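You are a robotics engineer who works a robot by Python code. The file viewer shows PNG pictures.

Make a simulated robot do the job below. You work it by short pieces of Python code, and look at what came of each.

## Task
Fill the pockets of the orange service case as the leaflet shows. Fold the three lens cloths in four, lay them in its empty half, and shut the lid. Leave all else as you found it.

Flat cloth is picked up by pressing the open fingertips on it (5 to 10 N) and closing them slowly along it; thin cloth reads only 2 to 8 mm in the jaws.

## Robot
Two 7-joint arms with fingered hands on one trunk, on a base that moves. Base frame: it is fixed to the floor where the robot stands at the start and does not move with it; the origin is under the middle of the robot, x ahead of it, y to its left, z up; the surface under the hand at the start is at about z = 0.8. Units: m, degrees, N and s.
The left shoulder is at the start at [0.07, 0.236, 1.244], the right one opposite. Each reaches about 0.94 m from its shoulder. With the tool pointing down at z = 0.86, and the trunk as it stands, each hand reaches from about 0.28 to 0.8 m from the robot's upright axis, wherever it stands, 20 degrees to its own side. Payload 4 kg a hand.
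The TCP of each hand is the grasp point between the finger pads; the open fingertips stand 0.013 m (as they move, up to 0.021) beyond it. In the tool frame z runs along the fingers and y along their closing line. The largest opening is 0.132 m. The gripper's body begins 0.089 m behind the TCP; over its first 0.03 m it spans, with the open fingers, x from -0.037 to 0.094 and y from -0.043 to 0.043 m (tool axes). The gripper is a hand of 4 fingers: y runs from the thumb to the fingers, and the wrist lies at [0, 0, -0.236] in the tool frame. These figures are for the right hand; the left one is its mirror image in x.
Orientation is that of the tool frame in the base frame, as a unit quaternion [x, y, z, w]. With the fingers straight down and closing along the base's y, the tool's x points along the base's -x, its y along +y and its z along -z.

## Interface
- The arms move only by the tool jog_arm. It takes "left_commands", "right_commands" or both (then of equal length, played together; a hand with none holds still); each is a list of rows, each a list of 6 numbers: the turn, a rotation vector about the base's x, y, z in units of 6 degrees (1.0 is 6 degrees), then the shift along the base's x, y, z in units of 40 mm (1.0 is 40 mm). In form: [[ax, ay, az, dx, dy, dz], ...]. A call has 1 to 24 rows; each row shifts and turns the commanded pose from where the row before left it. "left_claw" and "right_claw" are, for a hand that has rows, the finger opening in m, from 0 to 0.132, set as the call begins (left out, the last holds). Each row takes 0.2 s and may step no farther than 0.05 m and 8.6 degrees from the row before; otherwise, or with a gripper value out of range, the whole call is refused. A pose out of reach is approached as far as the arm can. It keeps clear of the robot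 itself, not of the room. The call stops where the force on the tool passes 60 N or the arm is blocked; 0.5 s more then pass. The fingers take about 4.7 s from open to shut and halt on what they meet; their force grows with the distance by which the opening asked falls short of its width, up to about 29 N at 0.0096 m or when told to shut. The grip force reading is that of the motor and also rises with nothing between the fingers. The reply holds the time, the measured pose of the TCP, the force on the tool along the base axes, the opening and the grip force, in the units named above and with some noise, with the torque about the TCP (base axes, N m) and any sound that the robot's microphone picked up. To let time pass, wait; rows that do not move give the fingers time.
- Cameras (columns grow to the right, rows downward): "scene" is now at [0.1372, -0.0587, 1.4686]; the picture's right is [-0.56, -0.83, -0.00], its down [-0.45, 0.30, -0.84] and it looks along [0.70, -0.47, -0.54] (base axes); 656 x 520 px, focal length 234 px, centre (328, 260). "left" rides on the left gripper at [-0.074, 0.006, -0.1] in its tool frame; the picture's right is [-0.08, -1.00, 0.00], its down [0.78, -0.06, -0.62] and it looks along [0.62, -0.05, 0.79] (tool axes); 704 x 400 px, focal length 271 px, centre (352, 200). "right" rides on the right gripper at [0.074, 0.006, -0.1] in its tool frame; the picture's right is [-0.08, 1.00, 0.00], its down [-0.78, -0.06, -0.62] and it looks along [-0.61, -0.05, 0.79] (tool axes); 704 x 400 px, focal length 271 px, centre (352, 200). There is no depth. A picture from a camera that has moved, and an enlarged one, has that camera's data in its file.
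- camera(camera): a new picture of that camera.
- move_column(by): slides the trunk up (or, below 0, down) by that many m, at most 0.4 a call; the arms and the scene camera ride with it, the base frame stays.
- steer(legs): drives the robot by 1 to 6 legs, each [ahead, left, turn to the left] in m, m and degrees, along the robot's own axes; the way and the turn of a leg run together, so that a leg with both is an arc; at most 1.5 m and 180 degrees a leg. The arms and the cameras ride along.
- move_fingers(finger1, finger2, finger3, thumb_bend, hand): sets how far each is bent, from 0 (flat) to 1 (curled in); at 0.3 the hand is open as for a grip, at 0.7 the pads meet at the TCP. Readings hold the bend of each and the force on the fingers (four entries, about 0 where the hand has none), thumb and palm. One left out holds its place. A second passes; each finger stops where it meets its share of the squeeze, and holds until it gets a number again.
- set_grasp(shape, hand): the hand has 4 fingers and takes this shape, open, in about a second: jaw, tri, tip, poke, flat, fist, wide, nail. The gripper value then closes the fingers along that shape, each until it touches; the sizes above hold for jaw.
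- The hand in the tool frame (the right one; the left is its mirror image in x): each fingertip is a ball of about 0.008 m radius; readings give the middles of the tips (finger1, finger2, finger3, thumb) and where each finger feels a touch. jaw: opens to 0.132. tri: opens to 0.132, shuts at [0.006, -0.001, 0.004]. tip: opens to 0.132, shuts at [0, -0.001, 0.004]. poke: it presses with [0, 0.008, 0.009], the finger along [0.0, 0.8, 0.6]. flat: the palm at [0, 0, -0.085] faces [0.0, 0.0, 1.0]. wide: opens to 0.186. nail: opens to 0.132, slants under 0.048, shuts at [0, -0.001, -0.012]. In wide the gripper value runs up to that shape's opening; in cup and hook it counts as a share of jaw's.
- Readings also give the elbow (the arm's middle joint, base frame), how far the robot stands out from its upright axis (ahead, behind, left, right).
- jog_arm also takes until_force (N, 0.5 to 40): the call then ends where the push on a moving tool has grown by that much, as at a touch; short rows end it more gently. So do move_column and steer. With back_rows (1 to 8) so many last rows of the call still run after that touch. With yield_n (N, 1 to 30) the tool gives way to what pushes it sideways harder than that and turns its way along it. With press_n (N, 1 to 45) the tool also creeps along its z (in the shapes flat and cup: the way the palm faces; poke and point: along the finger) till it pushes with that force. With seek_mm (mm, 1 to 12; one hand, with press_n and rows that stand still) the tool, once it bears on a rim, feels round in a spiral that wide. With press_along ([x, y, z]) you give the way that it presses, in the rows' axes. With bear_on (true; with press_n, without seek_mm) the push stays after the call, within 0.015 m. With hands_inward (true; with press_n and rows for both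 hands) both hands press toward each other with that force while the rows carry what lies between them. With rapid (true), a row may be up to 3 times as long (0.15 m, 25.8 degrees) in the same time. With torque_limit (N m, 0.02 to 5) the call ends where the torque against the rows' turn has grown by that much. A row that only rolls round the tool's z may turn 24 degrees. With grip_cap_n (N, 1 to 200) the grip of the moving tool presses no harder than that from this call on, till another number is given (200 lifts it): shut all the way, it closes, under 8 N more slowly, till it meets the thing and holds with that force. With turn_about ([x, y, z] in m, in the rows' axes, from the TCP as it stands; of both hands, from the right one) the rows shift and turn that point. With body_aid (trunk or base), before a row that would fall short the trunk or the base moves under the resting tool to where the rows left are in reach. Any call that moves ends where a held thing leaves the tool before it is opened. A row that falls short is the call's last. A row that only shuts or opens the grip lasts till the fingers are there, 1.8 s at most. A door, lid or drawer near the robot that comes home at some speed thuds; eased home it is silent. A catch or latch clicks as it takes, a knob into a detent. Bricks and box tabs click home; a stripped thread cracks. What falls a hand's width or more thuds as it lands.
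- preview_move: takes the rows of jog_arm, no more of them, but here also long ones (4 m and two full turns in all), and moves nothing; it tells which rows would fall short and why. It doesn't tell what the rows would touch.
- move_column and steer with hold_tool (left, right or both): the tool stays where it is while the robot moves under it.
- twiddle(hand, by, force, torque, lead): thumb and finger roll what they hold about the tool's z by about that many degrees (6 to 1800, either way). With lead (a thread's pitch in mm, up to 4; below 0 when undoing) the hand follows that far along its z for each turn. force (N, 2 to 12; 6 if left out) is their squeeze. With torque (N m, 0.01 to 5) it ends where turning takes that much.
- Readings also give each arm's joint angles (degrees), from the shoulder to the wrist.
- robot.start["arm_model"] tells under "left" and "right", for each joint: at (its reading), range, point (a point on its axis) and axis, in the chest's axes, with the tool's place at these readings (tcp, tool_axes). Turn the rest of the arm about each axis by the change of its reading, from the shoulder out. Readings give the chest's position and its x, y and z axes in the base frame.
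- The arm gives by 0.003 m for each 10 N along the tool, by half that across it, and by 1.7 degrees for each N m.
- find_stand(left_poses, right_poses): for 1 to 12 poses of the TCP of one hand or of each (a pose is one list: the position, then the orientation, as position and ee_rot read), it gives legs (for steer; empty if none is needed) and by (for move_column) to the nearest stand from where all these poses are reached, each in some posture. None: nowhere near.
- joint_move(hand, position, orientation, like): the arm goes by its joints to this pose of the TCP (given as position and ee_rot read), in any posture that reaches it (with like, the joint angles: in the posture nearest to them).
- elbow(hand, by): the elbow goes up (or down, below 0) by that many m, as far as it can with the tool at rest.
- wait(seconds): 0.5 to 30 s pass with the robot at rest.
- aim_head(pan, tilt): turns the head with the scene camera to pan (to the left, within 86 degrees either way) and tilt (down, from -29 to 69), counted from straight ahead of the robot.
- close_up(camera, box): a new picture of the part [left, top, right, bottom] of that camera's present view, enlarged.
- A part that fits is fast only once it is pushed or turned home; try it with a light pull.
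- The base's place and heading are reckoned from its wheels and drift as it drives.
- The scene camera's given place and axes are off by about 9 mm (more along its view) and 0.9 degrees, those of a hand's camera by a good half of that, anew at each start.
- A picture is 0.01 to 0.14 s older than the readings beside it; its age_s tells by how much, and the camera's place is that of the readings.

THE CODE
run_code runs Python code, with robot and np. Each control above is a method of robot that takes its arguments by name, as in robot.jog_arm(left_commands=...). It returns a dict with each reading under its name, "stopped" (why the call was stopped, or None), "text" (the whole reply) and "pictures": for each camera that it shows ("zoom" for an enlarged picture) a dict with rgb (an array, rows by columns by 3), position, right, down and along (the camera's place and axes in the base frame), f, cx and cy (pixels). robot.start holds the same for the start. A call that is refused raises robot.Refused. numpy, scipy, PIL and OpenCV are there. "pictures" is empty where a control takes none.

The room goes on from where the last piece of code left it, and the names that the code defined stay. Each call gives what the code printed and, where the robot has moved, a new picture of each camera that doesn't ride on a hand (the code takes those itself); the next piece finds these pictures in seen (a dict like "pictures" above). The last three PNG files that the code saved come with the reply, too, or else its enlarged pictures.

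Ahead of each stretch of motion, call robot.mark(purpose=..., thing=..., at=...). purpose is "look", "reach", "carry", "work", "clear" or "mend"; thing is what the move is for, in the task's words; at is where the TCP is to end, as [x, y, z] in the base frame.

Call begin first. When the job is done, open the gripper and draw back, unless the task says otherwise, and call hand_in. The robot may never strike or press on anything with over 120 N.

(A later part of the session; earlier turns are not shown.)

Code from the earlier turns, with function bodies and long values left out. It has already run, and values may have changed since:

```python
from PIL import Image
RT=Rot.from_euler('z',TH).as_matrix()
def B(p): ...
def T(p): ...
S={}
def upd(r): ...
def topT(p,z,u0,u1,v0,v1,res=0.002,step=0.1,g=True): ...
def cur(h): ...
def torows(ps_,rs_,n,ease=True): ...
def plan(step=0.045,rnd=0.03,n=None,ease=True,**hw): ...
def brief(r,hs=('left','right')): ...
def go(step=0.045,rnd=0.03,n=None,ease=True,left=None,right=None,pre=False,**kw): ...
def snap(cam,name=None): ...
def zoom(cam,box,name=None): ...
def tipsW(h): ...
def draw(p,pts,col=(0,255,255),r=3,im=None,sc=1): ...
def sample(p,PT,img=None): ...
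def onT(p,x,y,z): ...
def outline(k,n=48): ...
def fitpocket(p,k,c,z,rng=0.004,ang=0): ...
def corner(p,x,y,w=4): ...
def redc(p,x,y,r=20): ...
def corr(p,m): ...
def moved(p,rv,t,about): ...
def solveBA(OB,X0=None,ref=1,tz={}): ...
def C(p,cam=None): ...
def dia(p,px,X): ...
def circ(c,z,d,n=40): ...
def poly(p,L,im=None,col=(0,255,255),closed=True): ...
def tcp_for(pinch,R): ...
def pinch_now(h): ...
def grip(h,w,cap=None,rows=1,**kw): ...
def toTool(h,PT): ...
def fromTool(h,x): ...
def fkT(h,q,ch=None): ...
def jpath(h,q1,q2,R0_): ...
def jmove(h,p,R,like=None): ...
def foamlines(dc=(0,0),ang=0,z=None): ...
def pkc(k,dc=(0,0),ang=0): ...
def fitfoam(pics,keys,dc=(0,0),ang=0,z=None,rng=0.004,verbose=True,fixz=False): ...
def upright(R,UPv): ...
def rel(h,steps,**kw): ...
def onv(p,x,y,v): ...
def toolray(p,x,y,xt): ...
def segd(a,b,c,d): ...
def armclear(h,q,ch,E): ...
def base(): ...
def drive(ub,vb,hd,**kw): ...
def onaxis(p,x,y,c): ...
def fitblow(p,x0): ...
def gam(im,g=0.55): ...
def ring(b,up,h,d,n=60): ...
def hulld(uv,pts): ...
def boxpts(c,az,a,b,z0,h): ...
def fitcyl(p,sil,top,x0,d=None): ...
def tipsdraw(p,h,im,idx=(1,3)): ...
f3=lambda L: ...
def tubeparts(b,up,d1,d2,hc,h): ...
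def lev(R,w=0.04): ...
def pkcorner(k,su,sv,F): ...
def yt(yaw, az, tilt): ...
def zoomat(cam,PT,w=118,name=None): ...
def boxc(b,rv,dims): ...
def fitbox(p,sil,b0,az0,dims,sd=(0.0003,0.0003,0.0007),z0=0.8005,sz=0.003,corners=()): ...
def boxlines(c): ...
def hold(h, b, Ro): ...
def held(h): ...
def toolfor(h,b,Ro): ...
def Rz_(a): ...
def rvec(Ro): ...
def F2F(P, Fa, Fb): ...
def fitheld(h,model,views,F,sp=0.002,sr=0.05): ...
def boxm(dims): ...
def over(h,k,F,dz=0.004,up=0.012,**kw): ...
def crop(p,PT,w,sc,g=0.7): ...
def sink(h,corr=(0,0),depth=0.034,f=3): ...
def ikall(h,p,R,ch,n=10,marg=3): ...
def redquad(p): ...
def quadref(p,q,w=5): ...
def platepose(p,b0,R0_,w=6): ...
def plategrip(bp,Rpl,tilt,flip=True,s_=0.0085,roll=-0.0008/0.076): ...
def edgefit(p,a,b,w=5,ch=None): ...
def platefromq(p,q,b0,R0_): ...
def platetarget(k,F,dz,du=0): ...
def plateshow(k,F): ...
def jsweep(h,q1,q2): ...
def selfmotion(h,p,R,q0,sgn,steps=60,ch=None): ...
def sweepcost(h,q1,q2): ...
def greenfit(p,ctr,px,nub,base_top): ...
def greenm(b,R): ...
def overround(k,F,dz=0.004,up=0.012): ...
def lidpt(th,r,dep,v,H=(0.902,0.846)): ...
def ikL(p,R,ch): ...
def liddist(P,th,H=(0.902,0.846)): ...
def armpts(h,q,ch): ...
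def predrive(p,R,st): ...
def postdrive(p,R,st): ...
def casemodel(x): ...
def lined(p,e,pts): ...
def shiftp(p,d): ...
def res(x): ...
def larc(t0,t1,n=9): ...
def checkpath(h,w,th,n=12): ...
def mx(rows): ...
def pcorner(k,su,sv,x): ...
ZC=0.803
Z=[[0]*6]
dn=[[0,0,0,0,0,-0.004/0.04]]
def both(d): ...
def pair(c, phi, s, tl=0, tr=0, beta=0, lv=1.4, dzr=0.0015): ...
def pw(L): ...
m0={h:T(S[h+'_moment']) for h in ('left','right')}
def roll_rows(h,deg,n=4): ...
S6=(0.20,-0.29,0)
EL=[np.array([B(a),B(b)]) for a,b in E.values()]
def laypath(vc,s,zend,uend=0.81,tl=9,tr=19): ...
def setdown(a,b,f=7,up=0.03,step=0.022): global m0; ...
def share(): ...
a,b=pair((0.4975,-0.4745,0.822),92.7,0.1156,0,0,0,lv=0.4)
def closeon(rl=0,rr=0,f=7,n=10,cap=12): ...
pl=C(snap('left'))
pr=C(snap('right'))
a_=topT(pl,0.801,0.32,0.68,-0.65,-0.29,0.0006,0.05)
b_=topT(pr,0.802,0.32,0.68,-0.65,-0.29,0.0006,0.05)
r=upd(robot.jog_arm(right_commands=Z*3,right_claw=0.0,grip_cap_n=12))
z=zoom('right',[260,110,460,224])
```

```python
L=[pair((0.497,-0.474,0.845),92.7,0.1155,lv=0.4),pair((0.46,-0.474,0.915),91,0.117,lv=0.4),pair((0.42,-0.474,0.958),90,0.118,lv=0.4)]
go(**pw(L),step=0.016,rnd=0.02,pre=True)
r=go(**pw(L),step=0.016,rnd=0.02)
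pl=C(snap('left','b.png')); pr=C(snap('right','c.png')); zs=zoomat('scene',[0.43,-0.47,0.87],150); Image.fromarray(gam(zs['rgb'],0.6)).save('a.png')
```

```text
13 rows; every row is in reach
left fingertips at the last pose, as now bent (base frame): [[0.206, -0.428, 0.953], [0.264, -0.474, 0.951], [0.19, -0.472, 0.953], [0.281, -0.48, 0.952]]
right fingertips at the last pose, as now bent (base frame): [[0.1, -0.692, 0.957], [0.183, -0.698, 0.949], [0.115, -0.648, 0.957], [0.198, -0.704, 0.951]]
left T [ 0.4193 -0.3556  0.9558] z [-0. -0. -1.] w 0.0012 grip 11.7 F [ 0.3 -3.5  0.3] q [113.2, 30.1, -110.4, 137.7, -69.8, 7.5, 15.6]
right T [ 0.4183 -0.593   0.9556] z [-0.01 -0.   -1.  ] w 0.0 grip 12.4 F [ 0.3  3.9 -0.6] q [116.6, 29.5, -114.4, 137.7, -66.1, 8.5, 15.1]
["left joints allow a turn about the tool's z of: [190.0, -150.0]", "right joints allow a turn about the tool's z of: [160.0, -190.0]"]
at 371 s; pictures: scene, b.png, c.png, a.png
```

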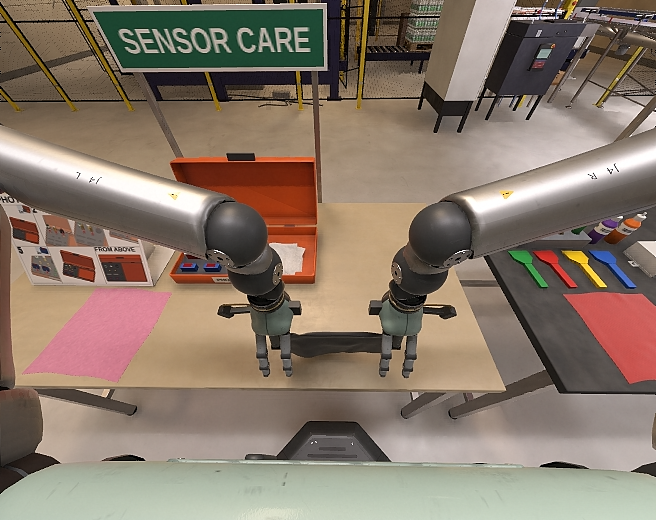

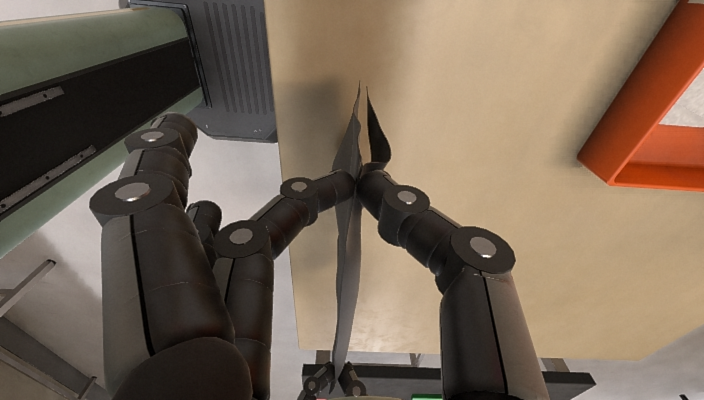

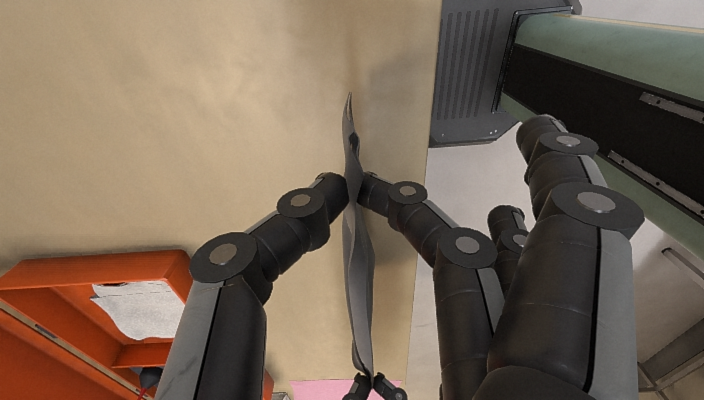

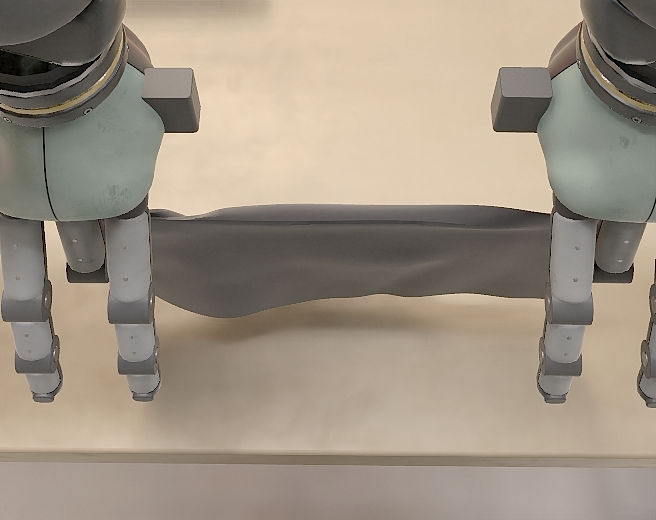

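```python
def sweep(vc,s,u0=0.42,u1=0.565):
    return [pair(c,90,s,0,0,be,lv=0.4) for c,be in (((u0+0.018,vc,0.927),1),(((u0+u1)/2+0.012,vc,0.868),12),((u1,vc,0.827),20))]
L=sweep(-0.474,0.1158)
robot.mark(purpose='work',thing='black lens cloth',at=list(map(float,B(L[-1][0][0]))))
r=go(**pw(L),step=0.014,rnd=0.012)
zs=zoomat('scene',[0.50,-0.47,0.81],110); Image.fromarray(gam(topT(zs,ZC,0.40,0.62,-0.64,-0.31,0.0004,0.05),0.6)).save('a.png')
z=zoom('left',[160,50,460,220]); Image.fromarray(gam(z['rgb'],0.6)).save('b.png'); z=zoom('right',[260,60,560,230]); Image.fromarray(gam(z['rgb'],0.6)).save('c.png')
```

```text
left T [ 0.5651 -0.3577  0.8267] z [-0.35  0.   -0.94] w 0.0012 grip 11.8 F [-0.2 -1.1  0.4] q [95.3, 13.5, -124.3, 78.3, -67.7, 29.8, -27.1]
right T [ 0.5651 -0.5893  0.8282] z [-0.35  0.   -0.94] w 0.0 grip 11.8 F [ 0.3  1.4 -0.7] q [97.6, 12.9, -128.1, 79.8, -63.5, 31.9, -25.0]
["left joints allow a turn about the tool's z of: [160.0, -200.0]", "right joints allow a turn about the tool's z of: [200.0, -160.0]"]
at 375 s; pictures: scene, a.png, b.png, c.png
```

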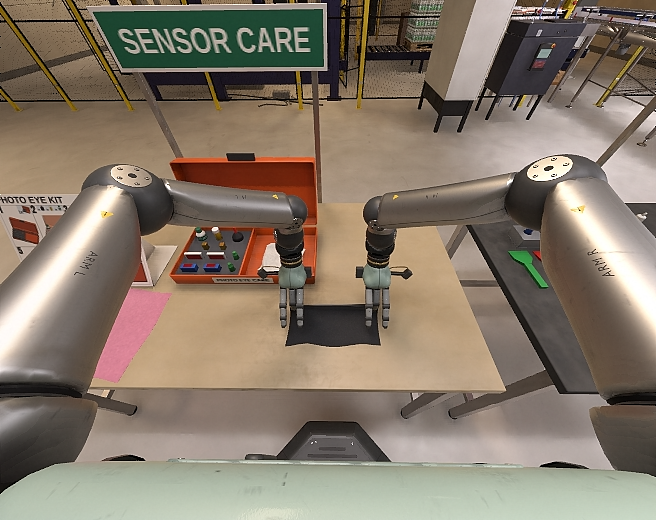

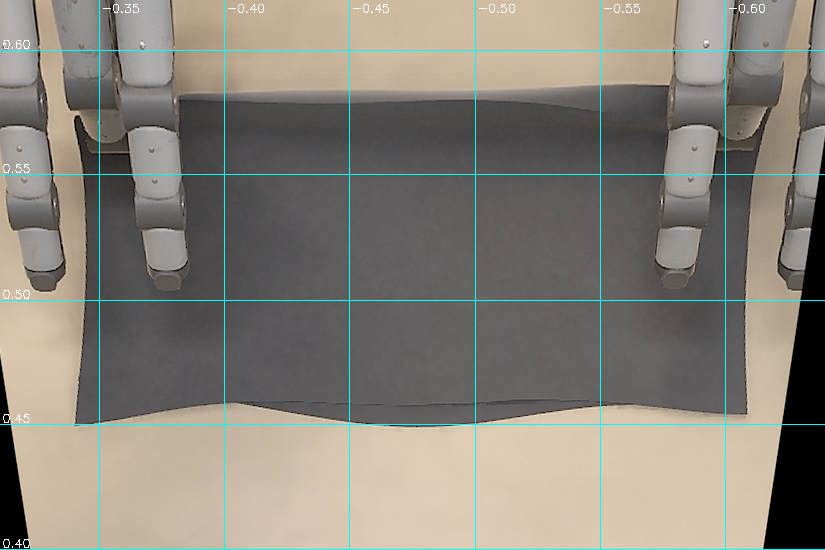

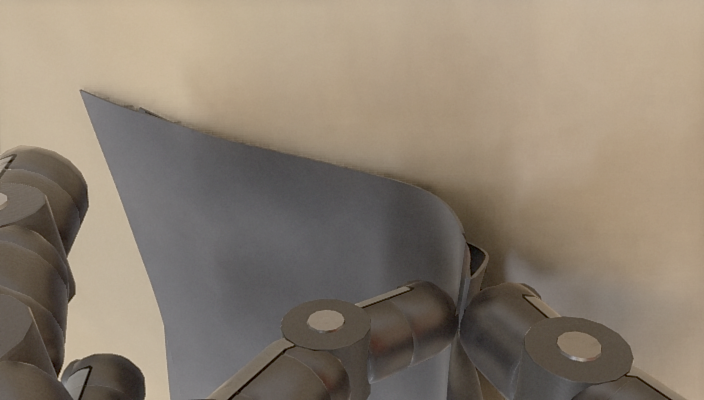

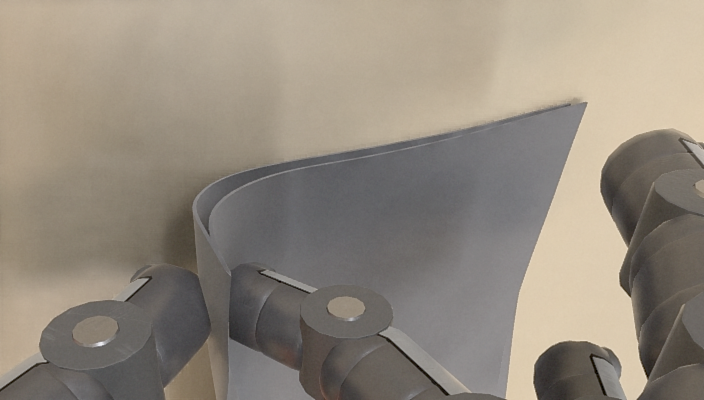

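```python
def swing(vc,uc,u1,s0,s1,w):
    r=upd(robot.jog_arm(left_commands=Z*4,right_commands=Z*4,left_claw=w,right_claw=w))
    L=[pair((u1+0.008,vc,0.862),90,s0,beta=16,lv=0.4),pair(((u1+uc)/2,vc,0.88),50,0.088,6,6,6,lv=0.4),pair((uc,vc,0.868),10,s1+0.008,11,12,lv=0.4),pair((uc,vc,0.845),0,s1,12,13,lv=0.4,dzr=0.001)]
    robot.mark(purpose='reach',thing=THING,at=list(map(float,B(L[-1][0][0]))))
    return go(**pw(L),step=0.033,rnd=0.015)
THING='black lens cloth'
robot.mark(purpose='clear',thing=THING,at=list(map(float,B((0.573,-0.358,0.862)))))
r=swing(-0.475,0.524,0.565,0.1158,0.046,0.056)
pl=C(snap('left')); pr=C(snap('right')); Image.fromarray(gam(pl['rgb'],0.7)).save('b.png'); Image.fromarray(gam(pr['rgb'],0.7)).save('c.png')
a_=topT(pl,0.803,0.40,0.62,-0.64,-0.31,0.0005,0.05); b_=topT(pr,0.804,0.40,0.62,-0.64,-0.31,0.0005,0.05); Image.fromarray(gam(np.hstack([a_,b_]),0.7)).save('a.png')
print((tipsW('left')@RT).round(4),(tipsW('right')@RT).round(4))
```

```text
left T [ 0.5692 -0.4751  0.8445] z [-0.2   0.01 -0.98] w 0.0551 grip 0.0 F [ 0.1 -0.3  0.2] q [103.3, -2.1, -130.7, 80.9, -52.7, 30.5, -95.6]
right T [ 0.4778 -0.4754  0.8455] z [ 0.22  0.01 -0.97] w 0.0557 grip 0.1 F [ 0.1  0.6 -0.2] q [96.5, 6.2, -115.4, 117.4, -68.9, -17.7, 109.3]
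["left joints allow a turn about the tool's z of: [90.0, -280.0]", "right joints allow a turn about the tool's z of: [60.0, -290.0]"]
[[ 0.5934 -0.3724  0.8528]
 [ 0.5684 -0.4389  0.8397]
 [ 0.5492 -0.3727  0.8622]
 [ 0.5684 -0.5133  0.8404]] [[ 0.4533 -0.3727  0.8527]
 [ 0.4792 -0.4396  0.8411]
 [ 0.4971 -0.3735  0.8639]
 [ 0.4787 -0.5131  0.8416]]
at 381 s; pictures: scene, b.png, c.png, a.png
```

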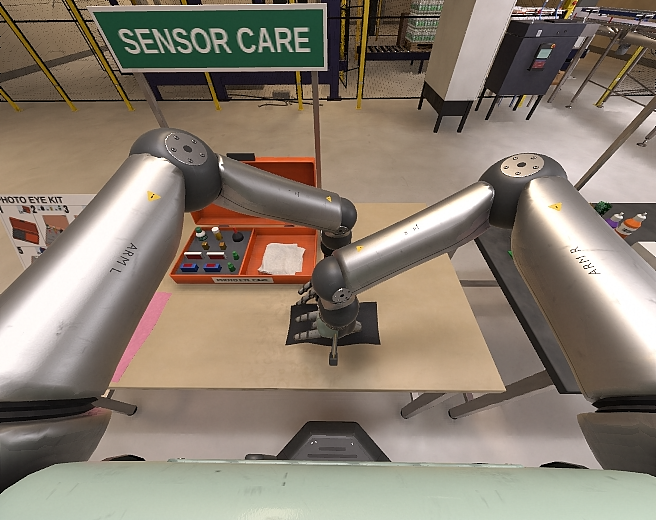

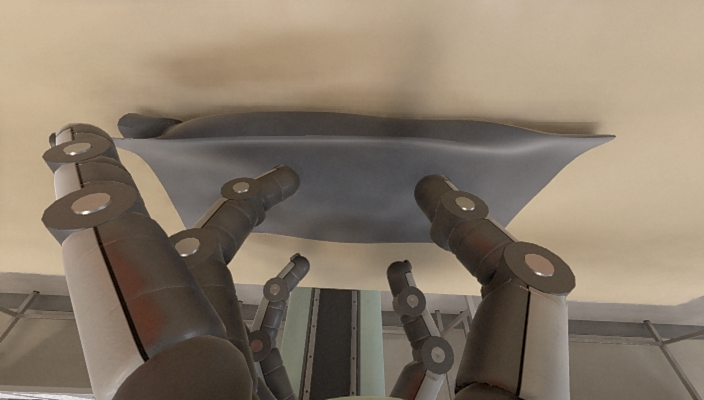

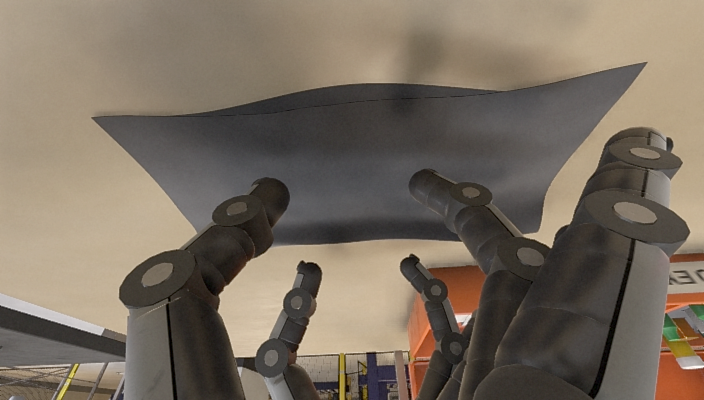

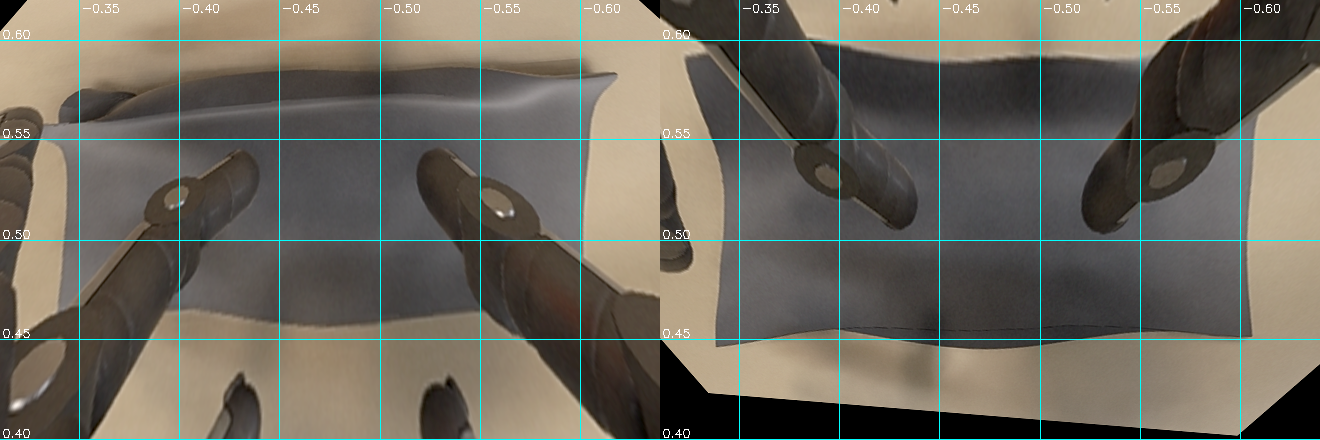

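```python
a,b=pair((0.5215,-0.472,0.823),0,0.0455,12,13,lv=0.4,dzr=0.001)
robot.mark(purpose='work',thing=THING,at=list(map(float,B(a[0]-[0,0,0.008]))))
setdown(a,b,f=8,up=0.01,step=0.012)
pl=C(snap('left')); pr=C(snap('right')); Image.fromarray(gam(pl['rgb'],0.7)).save('b.png'); Image.fromarray(gam(pr['rgb'],0.7)).save('c.png')
```

```text
left T [ 0.5671 -0.4721  0.8235] z [-0.21  0.   -0.98] w 0.0551 grip 0.1 F [-0.  -0.2  0.2] q [99.3, -0.8, -128.7, 79.4, -55.1, 27.3, -98.4]
right T [ 0.4757 -0.4716  0.8245] z [ 0.22  0.01 -0.97] w 0.0557 grip 0.1 F [0.2 0.6 0.1] q [94.1, 5.0, -117.0, 115.3, -67.7, -19.9, 108.5]
["left joints allow a turn about the tool's z of: [80.0, -280.0]", "right joints allow a turn about the tool's z of: [70.0, -270.0]"]
left T [ 0.5672 -0.4724  0.8124] z [-0.21  0.01 -0.98] w 0.0557 grip 0.0 F [-1.4  0.2 10.6] q [97.9, -1.6, -129.4, 77.7, -54.7, 27.1, -98.8]
right T [ 0.4755 -0.4713  0.8139] z [ 0.22  0.01 -0.97] w 0.056 grip 0.0 F [0.8 0.4 6.6] q [92.8, 4.7, -117.9, 114.1, -67.0, -21.0, 107.5]
["left joints allow a turn about the tool's z of: [80.0, -280.0]", "right joints allow a turn about the tool's z of: [70.0, -290.0]"]
left finger share 0.76 [0.1, 1.4, 0.0, 0.1, 2.3, 0.0] [[0.5664, -0.4363, 0.8075], [0.5664, -0.5089, 0.8083]]
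right finger share 0.38 [0.0, 0.1, 0.1, 0.0, 0.0, 0.1] [[0.4768, -0.4355, 0.8094], [0.4762, -0.5094, 0.8104]]
at 383 s; pictures: scene, b.png, c.png
```

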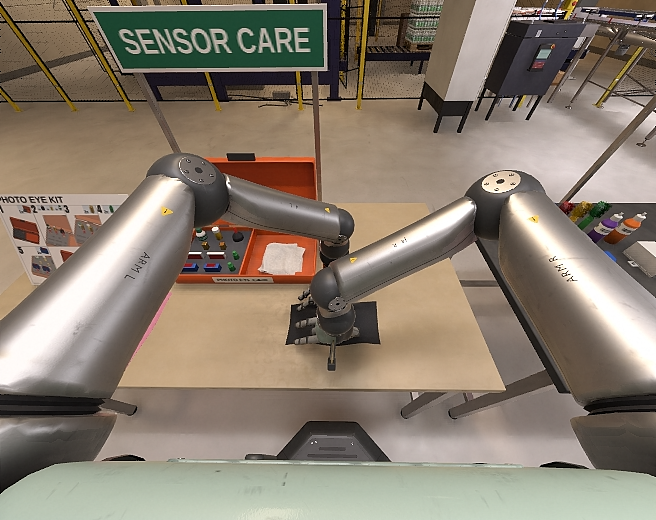

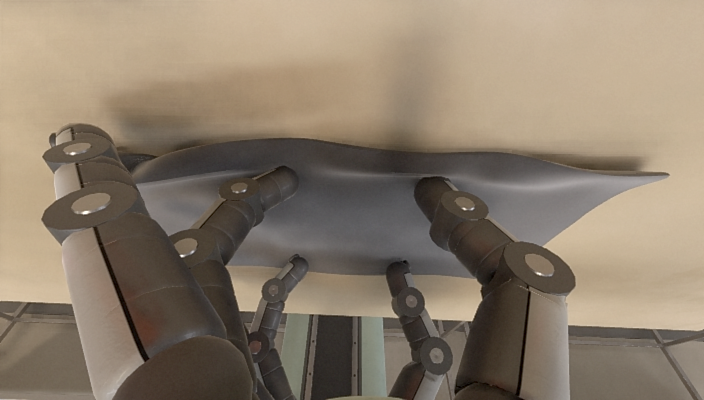

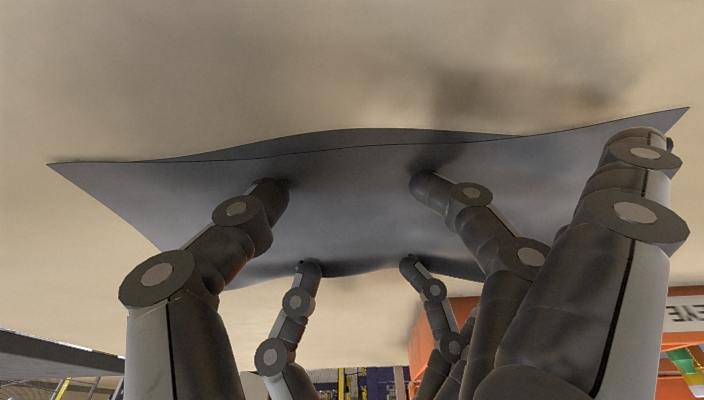

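```python
closeon(-0.2,0,f=8,n=14)
pl=C(snap('left')); Image.fromarray(gam(pl['rgb'],0.6)).save('a.png')
z=zoom('left',[220,90,500,249]); Image.fromarray(gam(z['rgb'],0.55)).save('b.png'); z=zoom('right',[220,70,500,229]); Image.fromarray(gam(z['rgb'],0.55)).save('c.png')
```

```text
left T [ 0.5677 -0.473   0.8138] z [-0.21  0.   -0.98] w 0.0052 grip 11.8 F [-0.7  0.1  8.3] q [98.1, -1.3, -129.2, 78.0, -54.5, 27.1, -98.9]
right T [ 0.4755 -0.4713  0.8143] z [ 0.22  0.01 -0.97] w 0.0 grip 11.7 F [0.8 0.3 8.1] q [92.8, 4.8, -117.8, 114.2, -67.0, -21.0, 107.5]
["left joints allow a turn about the tool's z of: [80.0, -280.0]", "right joints allow a turn about the tool's z of: [70.0, -260.0]"]
[0.0, 0.1, 0.0, 0.0, 0.0, 0.1] [[-0.0228, 0.0959, -0.0072], [-0.0003, 0.009, 0.0051], [0.0225, 0.0947, -0.0057], [-0.0006, -0.0142, 0.0047]]
[0.1, 0.0, 0.1, 0.0, 3.4, 0.0] [[0.0232, 0.1021, -0.0122], [0.0004, 0.0033, 0.0059], [-0.0229, 0.1008, -0.0109], [0.0, -0.0138, 0.0027]]
at 387 s; pictures: scene, a.png, b.png, c.png
```

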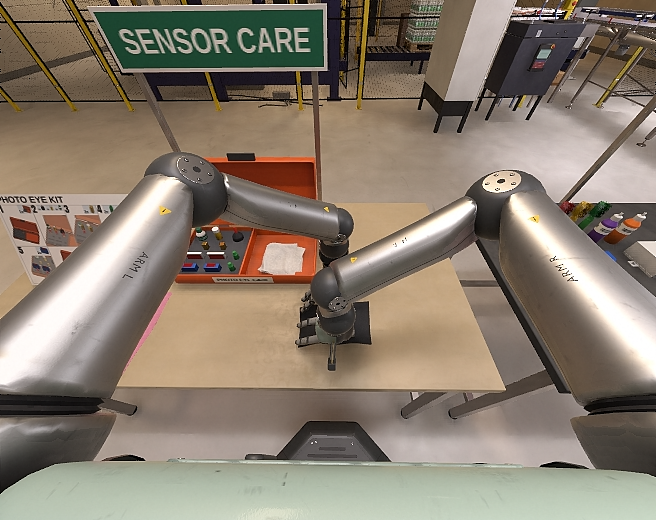

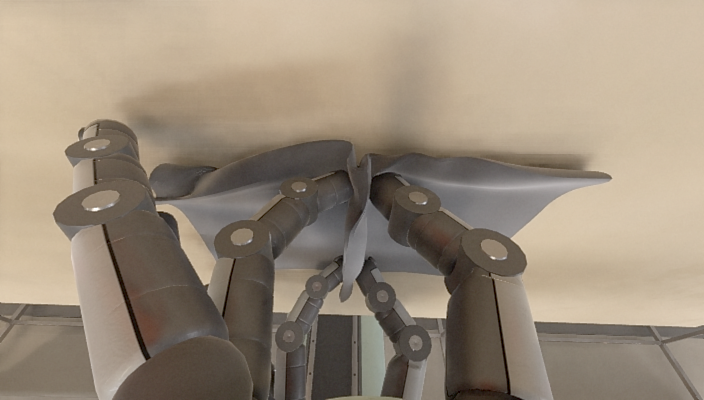

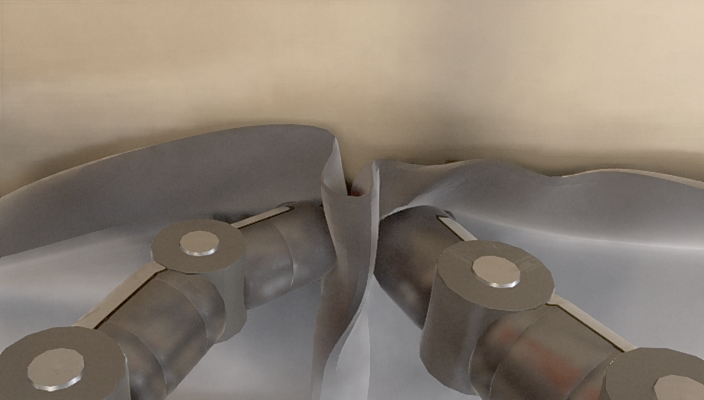

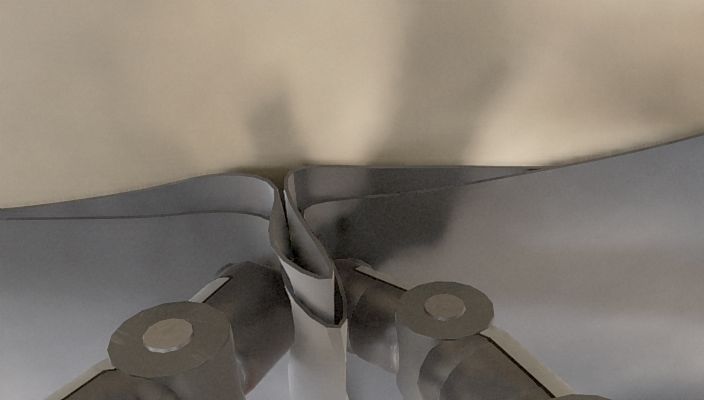

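```python
def liftturn(c0,s,cend):
    c0=np.array(c0); ce=np.array(cend)
    L=[pair((c0[0],c0[1],0.86),0,s,12,13,lv=0.4,dzr=0.001),pair((c0[0]+0.004,c0[1],0.935),0,s+0.0005,12,13,lv=0.4,dzr=0.001)]
    L2=[pair(np.array([c0[0]+0.004,c0[1],0.955])*(1-t)+ce*t,90*t,s+0.0005,12-3*t,13+5*t,lv=0.4,dzr=0.001) for t in np.linspace(0,1,8)[1:]]
    return L,L2
L,L2=liftturn((0.5215,-0.472),0.0458,(0.488,-0.464,0.958))
go(**pw(L+L2),step=0.03,rnd=0.01,pre=True)
robot.mark(purpose='work',thing=THING,at=list(map(float,B(L[-1][0][0]))))
r=go(**pw(L),step=0.015,rnd=0.01)
pl=C(snap('left')); pr=C(snap('right')); Image.fromarray(gam(pl['rgb'],0.7)).save('b.png'); Image.fromarray(gam(pr['rgb'],0.7)).save('c.png')
```

```text
24 rows; every row is in reach
left fingertips at the last pose, as now bent (base frame): [[0.238, -0.505, 0.957], [0.307, -0.556, 0.951], [0.222, -0.548, 0.964], [0.329, -0.564, 0.951]]
right fingertips at the last pose, as now bent (base frame): [[0.184, -0.637, 0.957], [0.282, -0.645, 0.952], [0.2, -0.597, 0.972], [0.298, -0.651, 0.954]]
left T [ 0.5718 -0.4716  0.9322] z [-0.21  0.01 -0.98] w 0.0041 grip 5.6 F [-0.2 -0.5  0.4] q [110.7, 1.8, -123.4, 84.6, -61.8, 35.3, -97.9]
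right T [ 0.4795 -0.4729  0.9335] z [ 0.22  0.01 -0.97] w 0.0 grip 5.4 F [ 0.4  0.7 -0.3] q [108.4, 7.8, -108.9, 123.0, -71.4, -5.4, 113.3]
["left joints allow a turn about the tool's z of: [90.0, -280.0]", "right joints allow a turn about the tool's z of: [60.0, -290.0]"]
at 389 s; pictures: scene, b.png, c.png
```

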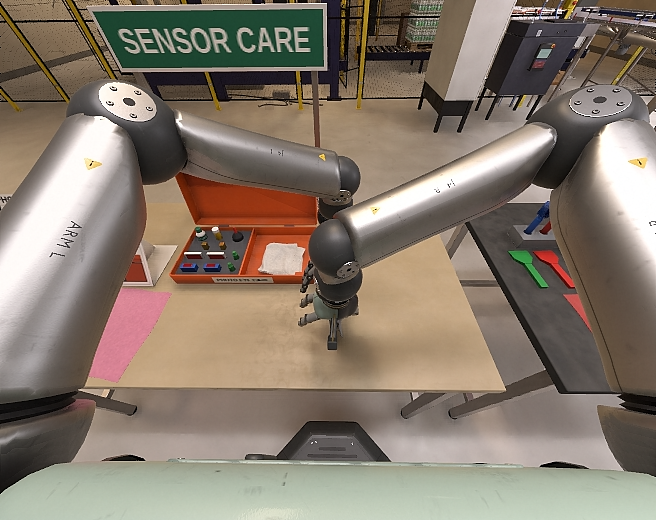

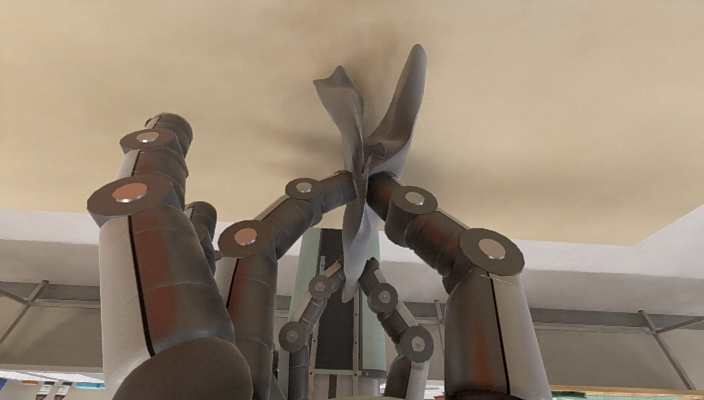

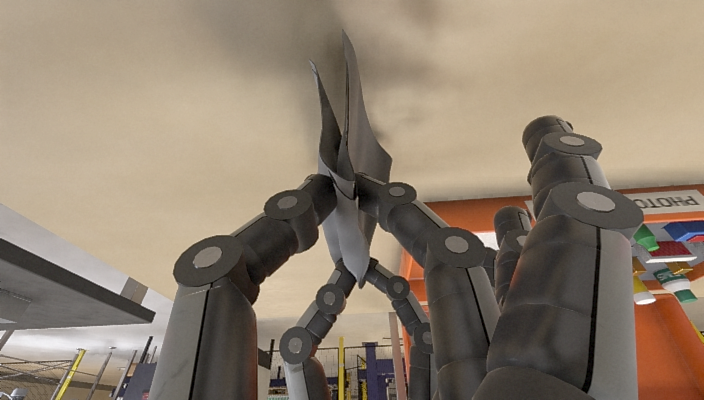

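```python
robot.mark(purpose='carry',thing=THING,at=list(map(float,B((0.81,-0.235,0.84)))))
r=go(**pw(L2),step=0.03,rnd=0.0)
if not r['stopped']: r=drive(*S6)
pl=C(snap('left')); pr=C(snap('right')); zs=zoomat('scene',[0.72,-0.29,0.86],170); Image.fromarray(gam(zs['rgb'],0.7)).save('a.png')
Image.fromarray(poly(pl,EL,gam(pl['rgb'],0.8),closed=False)).save('b.png'); Image.fromarray(poly(pr,EL,gam(pr['rgb'],0.8),closed=False)).save('c.png')
```

```text
left T [ 0.4874 -0.4179  0.9578] z [-0.01 -0.16 -0.99] w 0.0041 grip 5.1 F [ 0.3 -1.3  0.4] q [106.6, 29.3, -105.3, 123.1, -67.1, 7.8, 4.3]
right T [ 0.4888 -0.5096  0.9588] z [-0.01  0.31 -0.95] w 0.0 grip 5.0 F [-0.2  2.1 -0.7] q [110.7, 32.8, -113.0, 124.8, -52.5, 7.9, 1.8]
["left joints allow a turn about the tool's z of: [180.0, -170.0]", "right joints allow a turn about the tool's z of: [170.0, -180.0]"]
leg [0.131 0.181 0.3  ] -> [ 0.201 -0.285  0.1  ]
left T [ 0.621  -0.2306  0.9582] z [-0.01 -0.16 -0.99] w 0.0041 grip 5.2 F [ 0.1 -1.9  0.3] q [106.6, 29.4, -105.3, 123.1, -67.1, 8.0, 4.1]
right T [ 0.6216 -0.3228  0.9586] z [-0.01  0.31 -0.95] w 0.0 grip 5.6 F [-0.3  2.5 -0.9] q [110.7, 33.0, -113.0, 125.0, -52.4, 7.7, 1.8]
at 395 s; pictures: scene, a.png, b.png, c.png
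```

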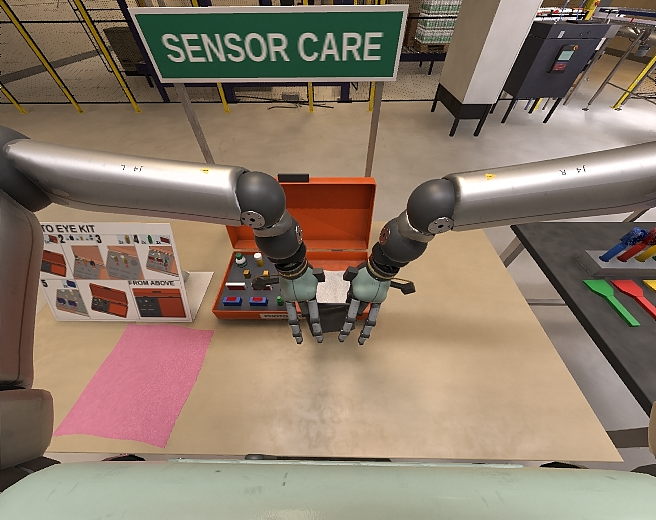

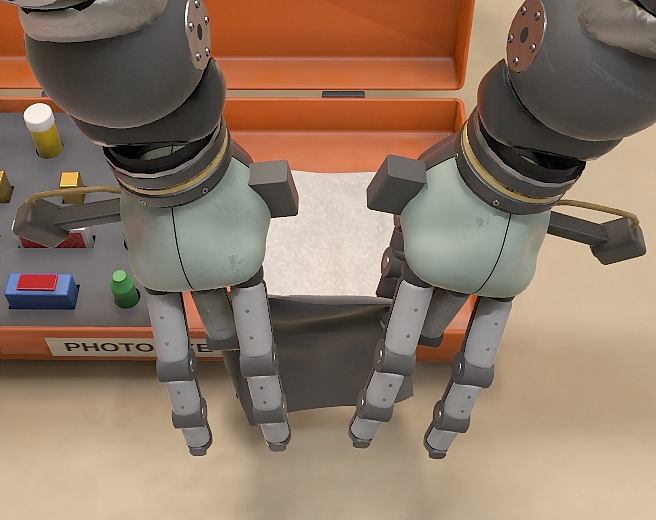

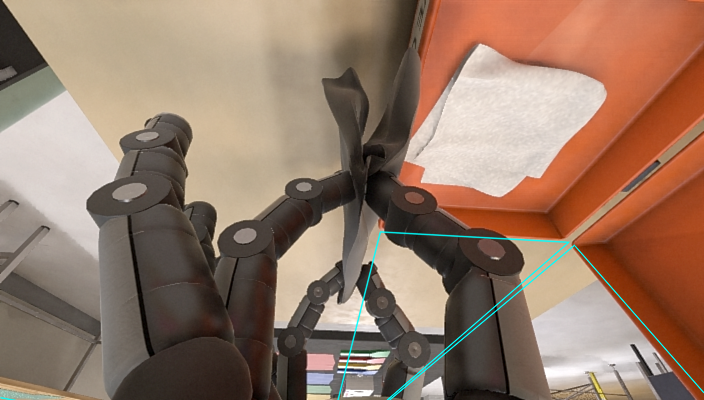

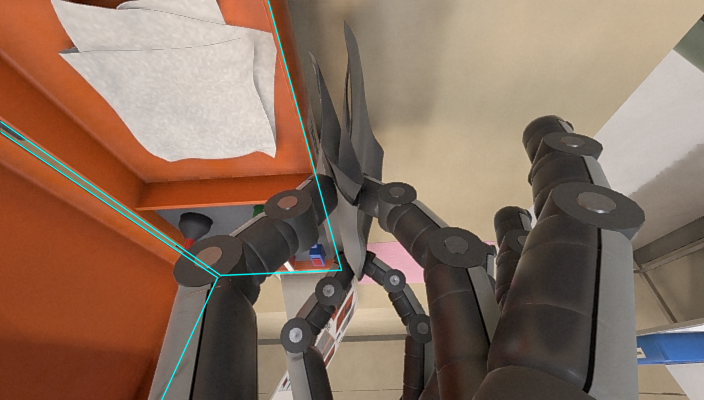

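```python
L=laypath(-0.281,0.0452,0.840,uend=0.805,tl=9,tr=18)
r=go(**pw(L),step=0.014,rnd=0.015)
pl=C(snap('left')); pr=C(snap('right')); Image.fromarray(gam(pl['rgb'],0.8)).save('b.png'); Image.fromarray(gam(pr['rgb'],0.8)).save('c.png')
zs=zoomat('scene',[0.76,-0.28,0.83],130); Image.fromarray(gam(zs['rgb'],0.8)).save('a.png')
```

```text
left T [ 0.8054 -0.2369  0.8398] z [-0.18 -0.15 -0.97] w 0.0041 grip 5.5 F [-0.4 -1.5  0.6] q [92.9, 6.1, -120.6, 58.3, -63.1, 31.1, -34.7]
right T [ 0.8052 -0.3265  0.8403] z [-0.17  0.3  -0.94] w 0.0 grip 5.6 F [-0.1  2.4 -0.8] q [94.7, 11.3, -124.6, 65.0, -48.9, 35.4, -29.6]
["left joints allow a turn about the tool's z of: [160.0, -220.0]", "right joints allow a turn about the tool's z of: [230.0, -160.0]"]
at 400 s; pictures: scene, b.png, c.png, a.png
```

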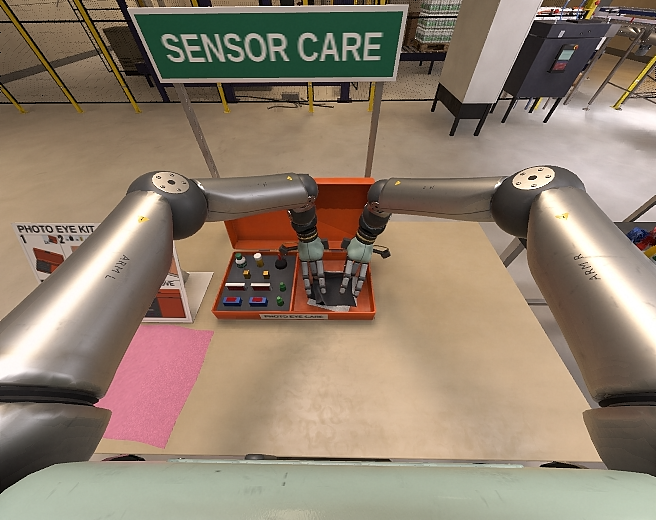

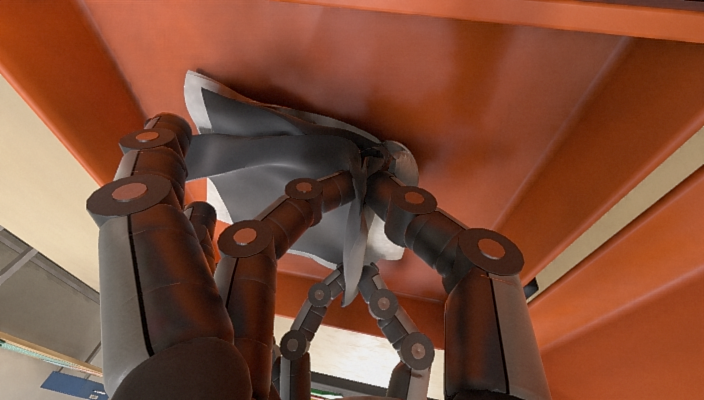

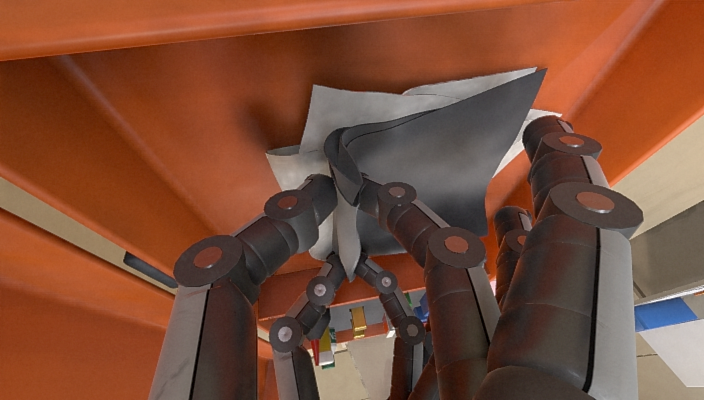

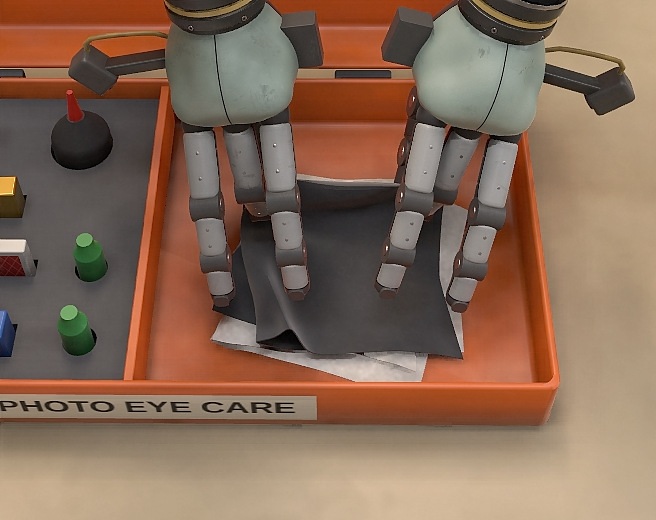

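```python
robot.mark(purpose='clear',thing=THING,at=list(map(float,B((0.79,-0.226,0.92)))))
r=upd(robot.jog_arm(left_commands=Z*5,right_commands=Z*5,left_claw=0.032,right_claw=0.032))
r=go(**pw([pair((0.812,-0.281,0.882),90,0.047,9,17,9),pair((0.79,-0.282,0.922),90,0.057,6,11,5)]),step=0.02,rnd=0.012)
pl=C(snap('left')); pr=C(snap('right')); Image.fromarray(gam(pl['rgb'],0.7)).save('b.png')
a_=topT(pl,0.82,0.65,0.91,-0.42,-0.14,0.0005,0.05); b_=topT(pr,0.82,0.65,0.91,-0.42,-0.14,0.0005,0.05); Image.fromarray(gam(np.hstack([a_,b_]),0.7)).save('a.png')
zs=zoomat('scene',[0.5,0.21,0.80],220); Image.fromarray(topT(zs,0.802,0.32,0.72,0.02,0.42,0.0006,0.05)).save('c.png')
```

```text
left T [ 0.79   -0.2241  0.9214] z [-0.12 -0.11 -0.99] w 0.0313 grip 0.1 F [0.1 0.1 0.4] q [102.1, 12.8, -115.2, 74.0, -68.9, 26.0, -28.0]
right T [ 0.7901 -0.3393  0.9234] z [-0.11  0.18 -0.98] w 0.0325 grip 0.1 F [ 0.1  0.9 -0.9] q [105.8, 14.2, -121.6, 78.3, -57.7, 30.4, -22.8]
["left joints allow a turn about the tool's z of: [160.0, -200.0]", "right joints allow a turn about the tool's z of: [210.0, -160.0]"]
at 404 s; pictures: scene, b.png, a.png, c.png
```

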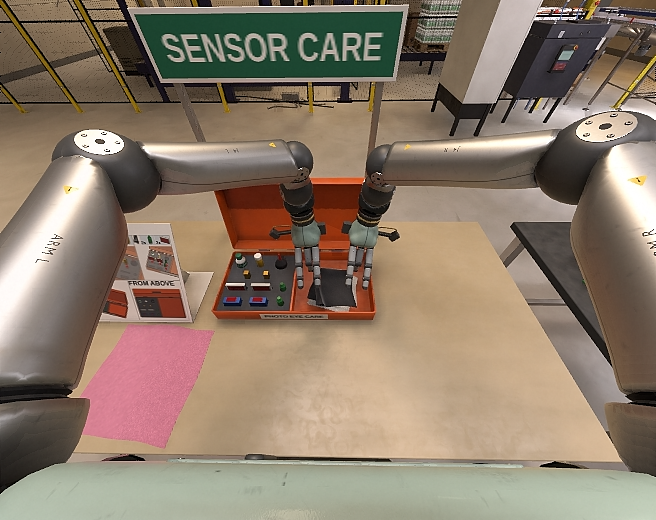

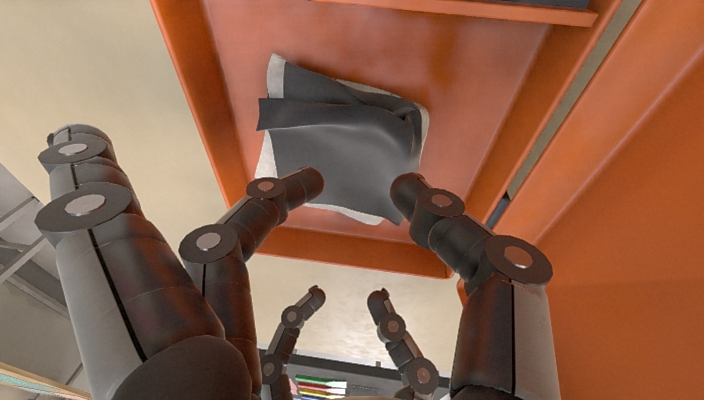

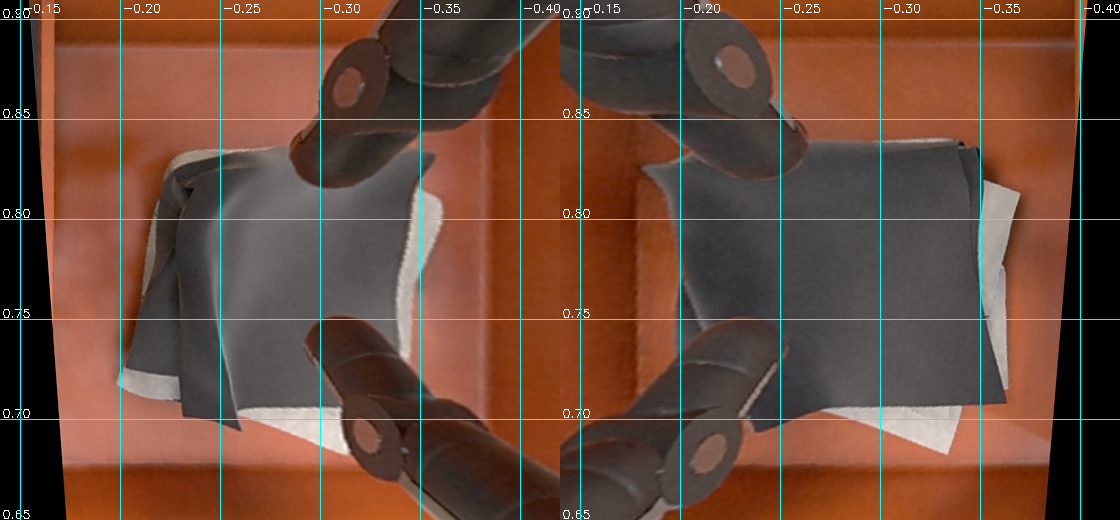

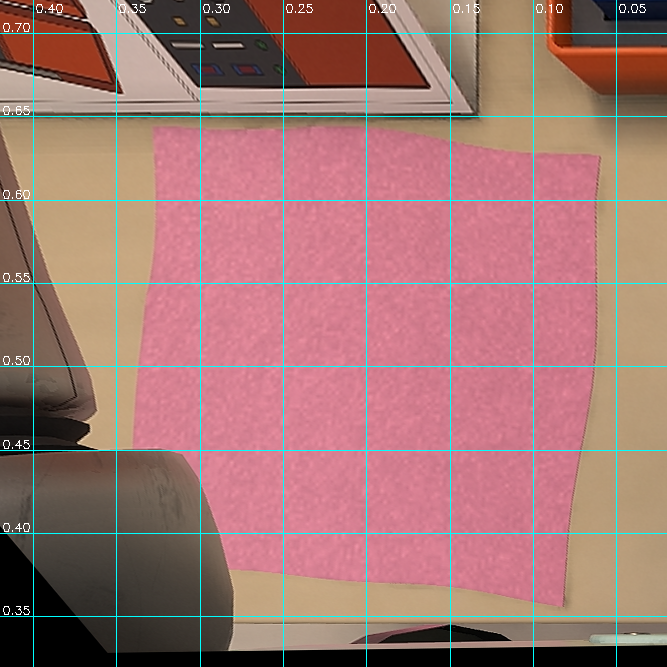

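```python
THING='pink lens cloth'; S8=(0.045,0.203,0)
u,v,hd=base(); off=np.array([u-S8[0],v-S8[1],0])
L=[pair((0.745,-0.285,0.926),89,0.075,3,5,2),pair(np.array([0.50,0.201,0.915])+off,86,0.116,0,0,0,lv=0.4)]
robot.mark(purpose='reach',thing=THING,at=list(map(float,B((0.51,0.317,0.822)))))
r=go(**pw(L),step=0.035,rnd=0.02,left_claw=0.044,right_claw=0.044)
r=drive(*S8)
pl=C(snap('left','b.png')); pr=C(snap('right','c.png'))
a_=topT(pl,0.801,0.32,0.68,0.03,0.39,0.0006,0.05); b_=topT(pr,0.802,0.32,0.68,0.03,0.39,0.0006,0.05); Image.fromarray(np.hstack([a_,b_])).save('a.png')
```

```text
left T [ 0.6629 -0.1722  0.9152] z [-0.01  0.   -1.  ] w 0.0432 grip 0.0 F [ 0.  -0.4  0.5] q [105.8, 27.5, -113.3, 114.0, -70.1, 6.7, -9.1]
right T [ 0.6479 -0.4031  0.9169] z [ 0.  0. -1.] w 0.0441 grip 0.1 F [-0.1  1.   0. ] q [112.7, 26.1, -121.5, 118.7, -62.1, 8.0, 3.1]
["left joints allow a turn about the tool's z of: [170.0, -180.0]", "right joints allow a turn about the tool's z of: [170.0, -180.0]"]
leg [-0.155  0.489 -0.1  ] -> [ 0.05   0.206 -0.1  ]
left T [0.5089 0.3157 0.9154] z [-0.  0. -1.] w 0.0432 grip 0.0 F [-0.1 -0.3  0. ] q [105.8, 27.6, -113.3, 114.3, -70.1, 6.2, -8.9]
right T [0.4918 0.0849 0.9164] z [-0.  0. -1.] w 0.0441 grip 0.1 F [ 0.2  0.5 -0.5] q [112.6, 26.2, -121.4, 118.7, -62.1, 8.1, 3.0]
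at 408 s; pictures: scene, b.png, c.png, a.png
```

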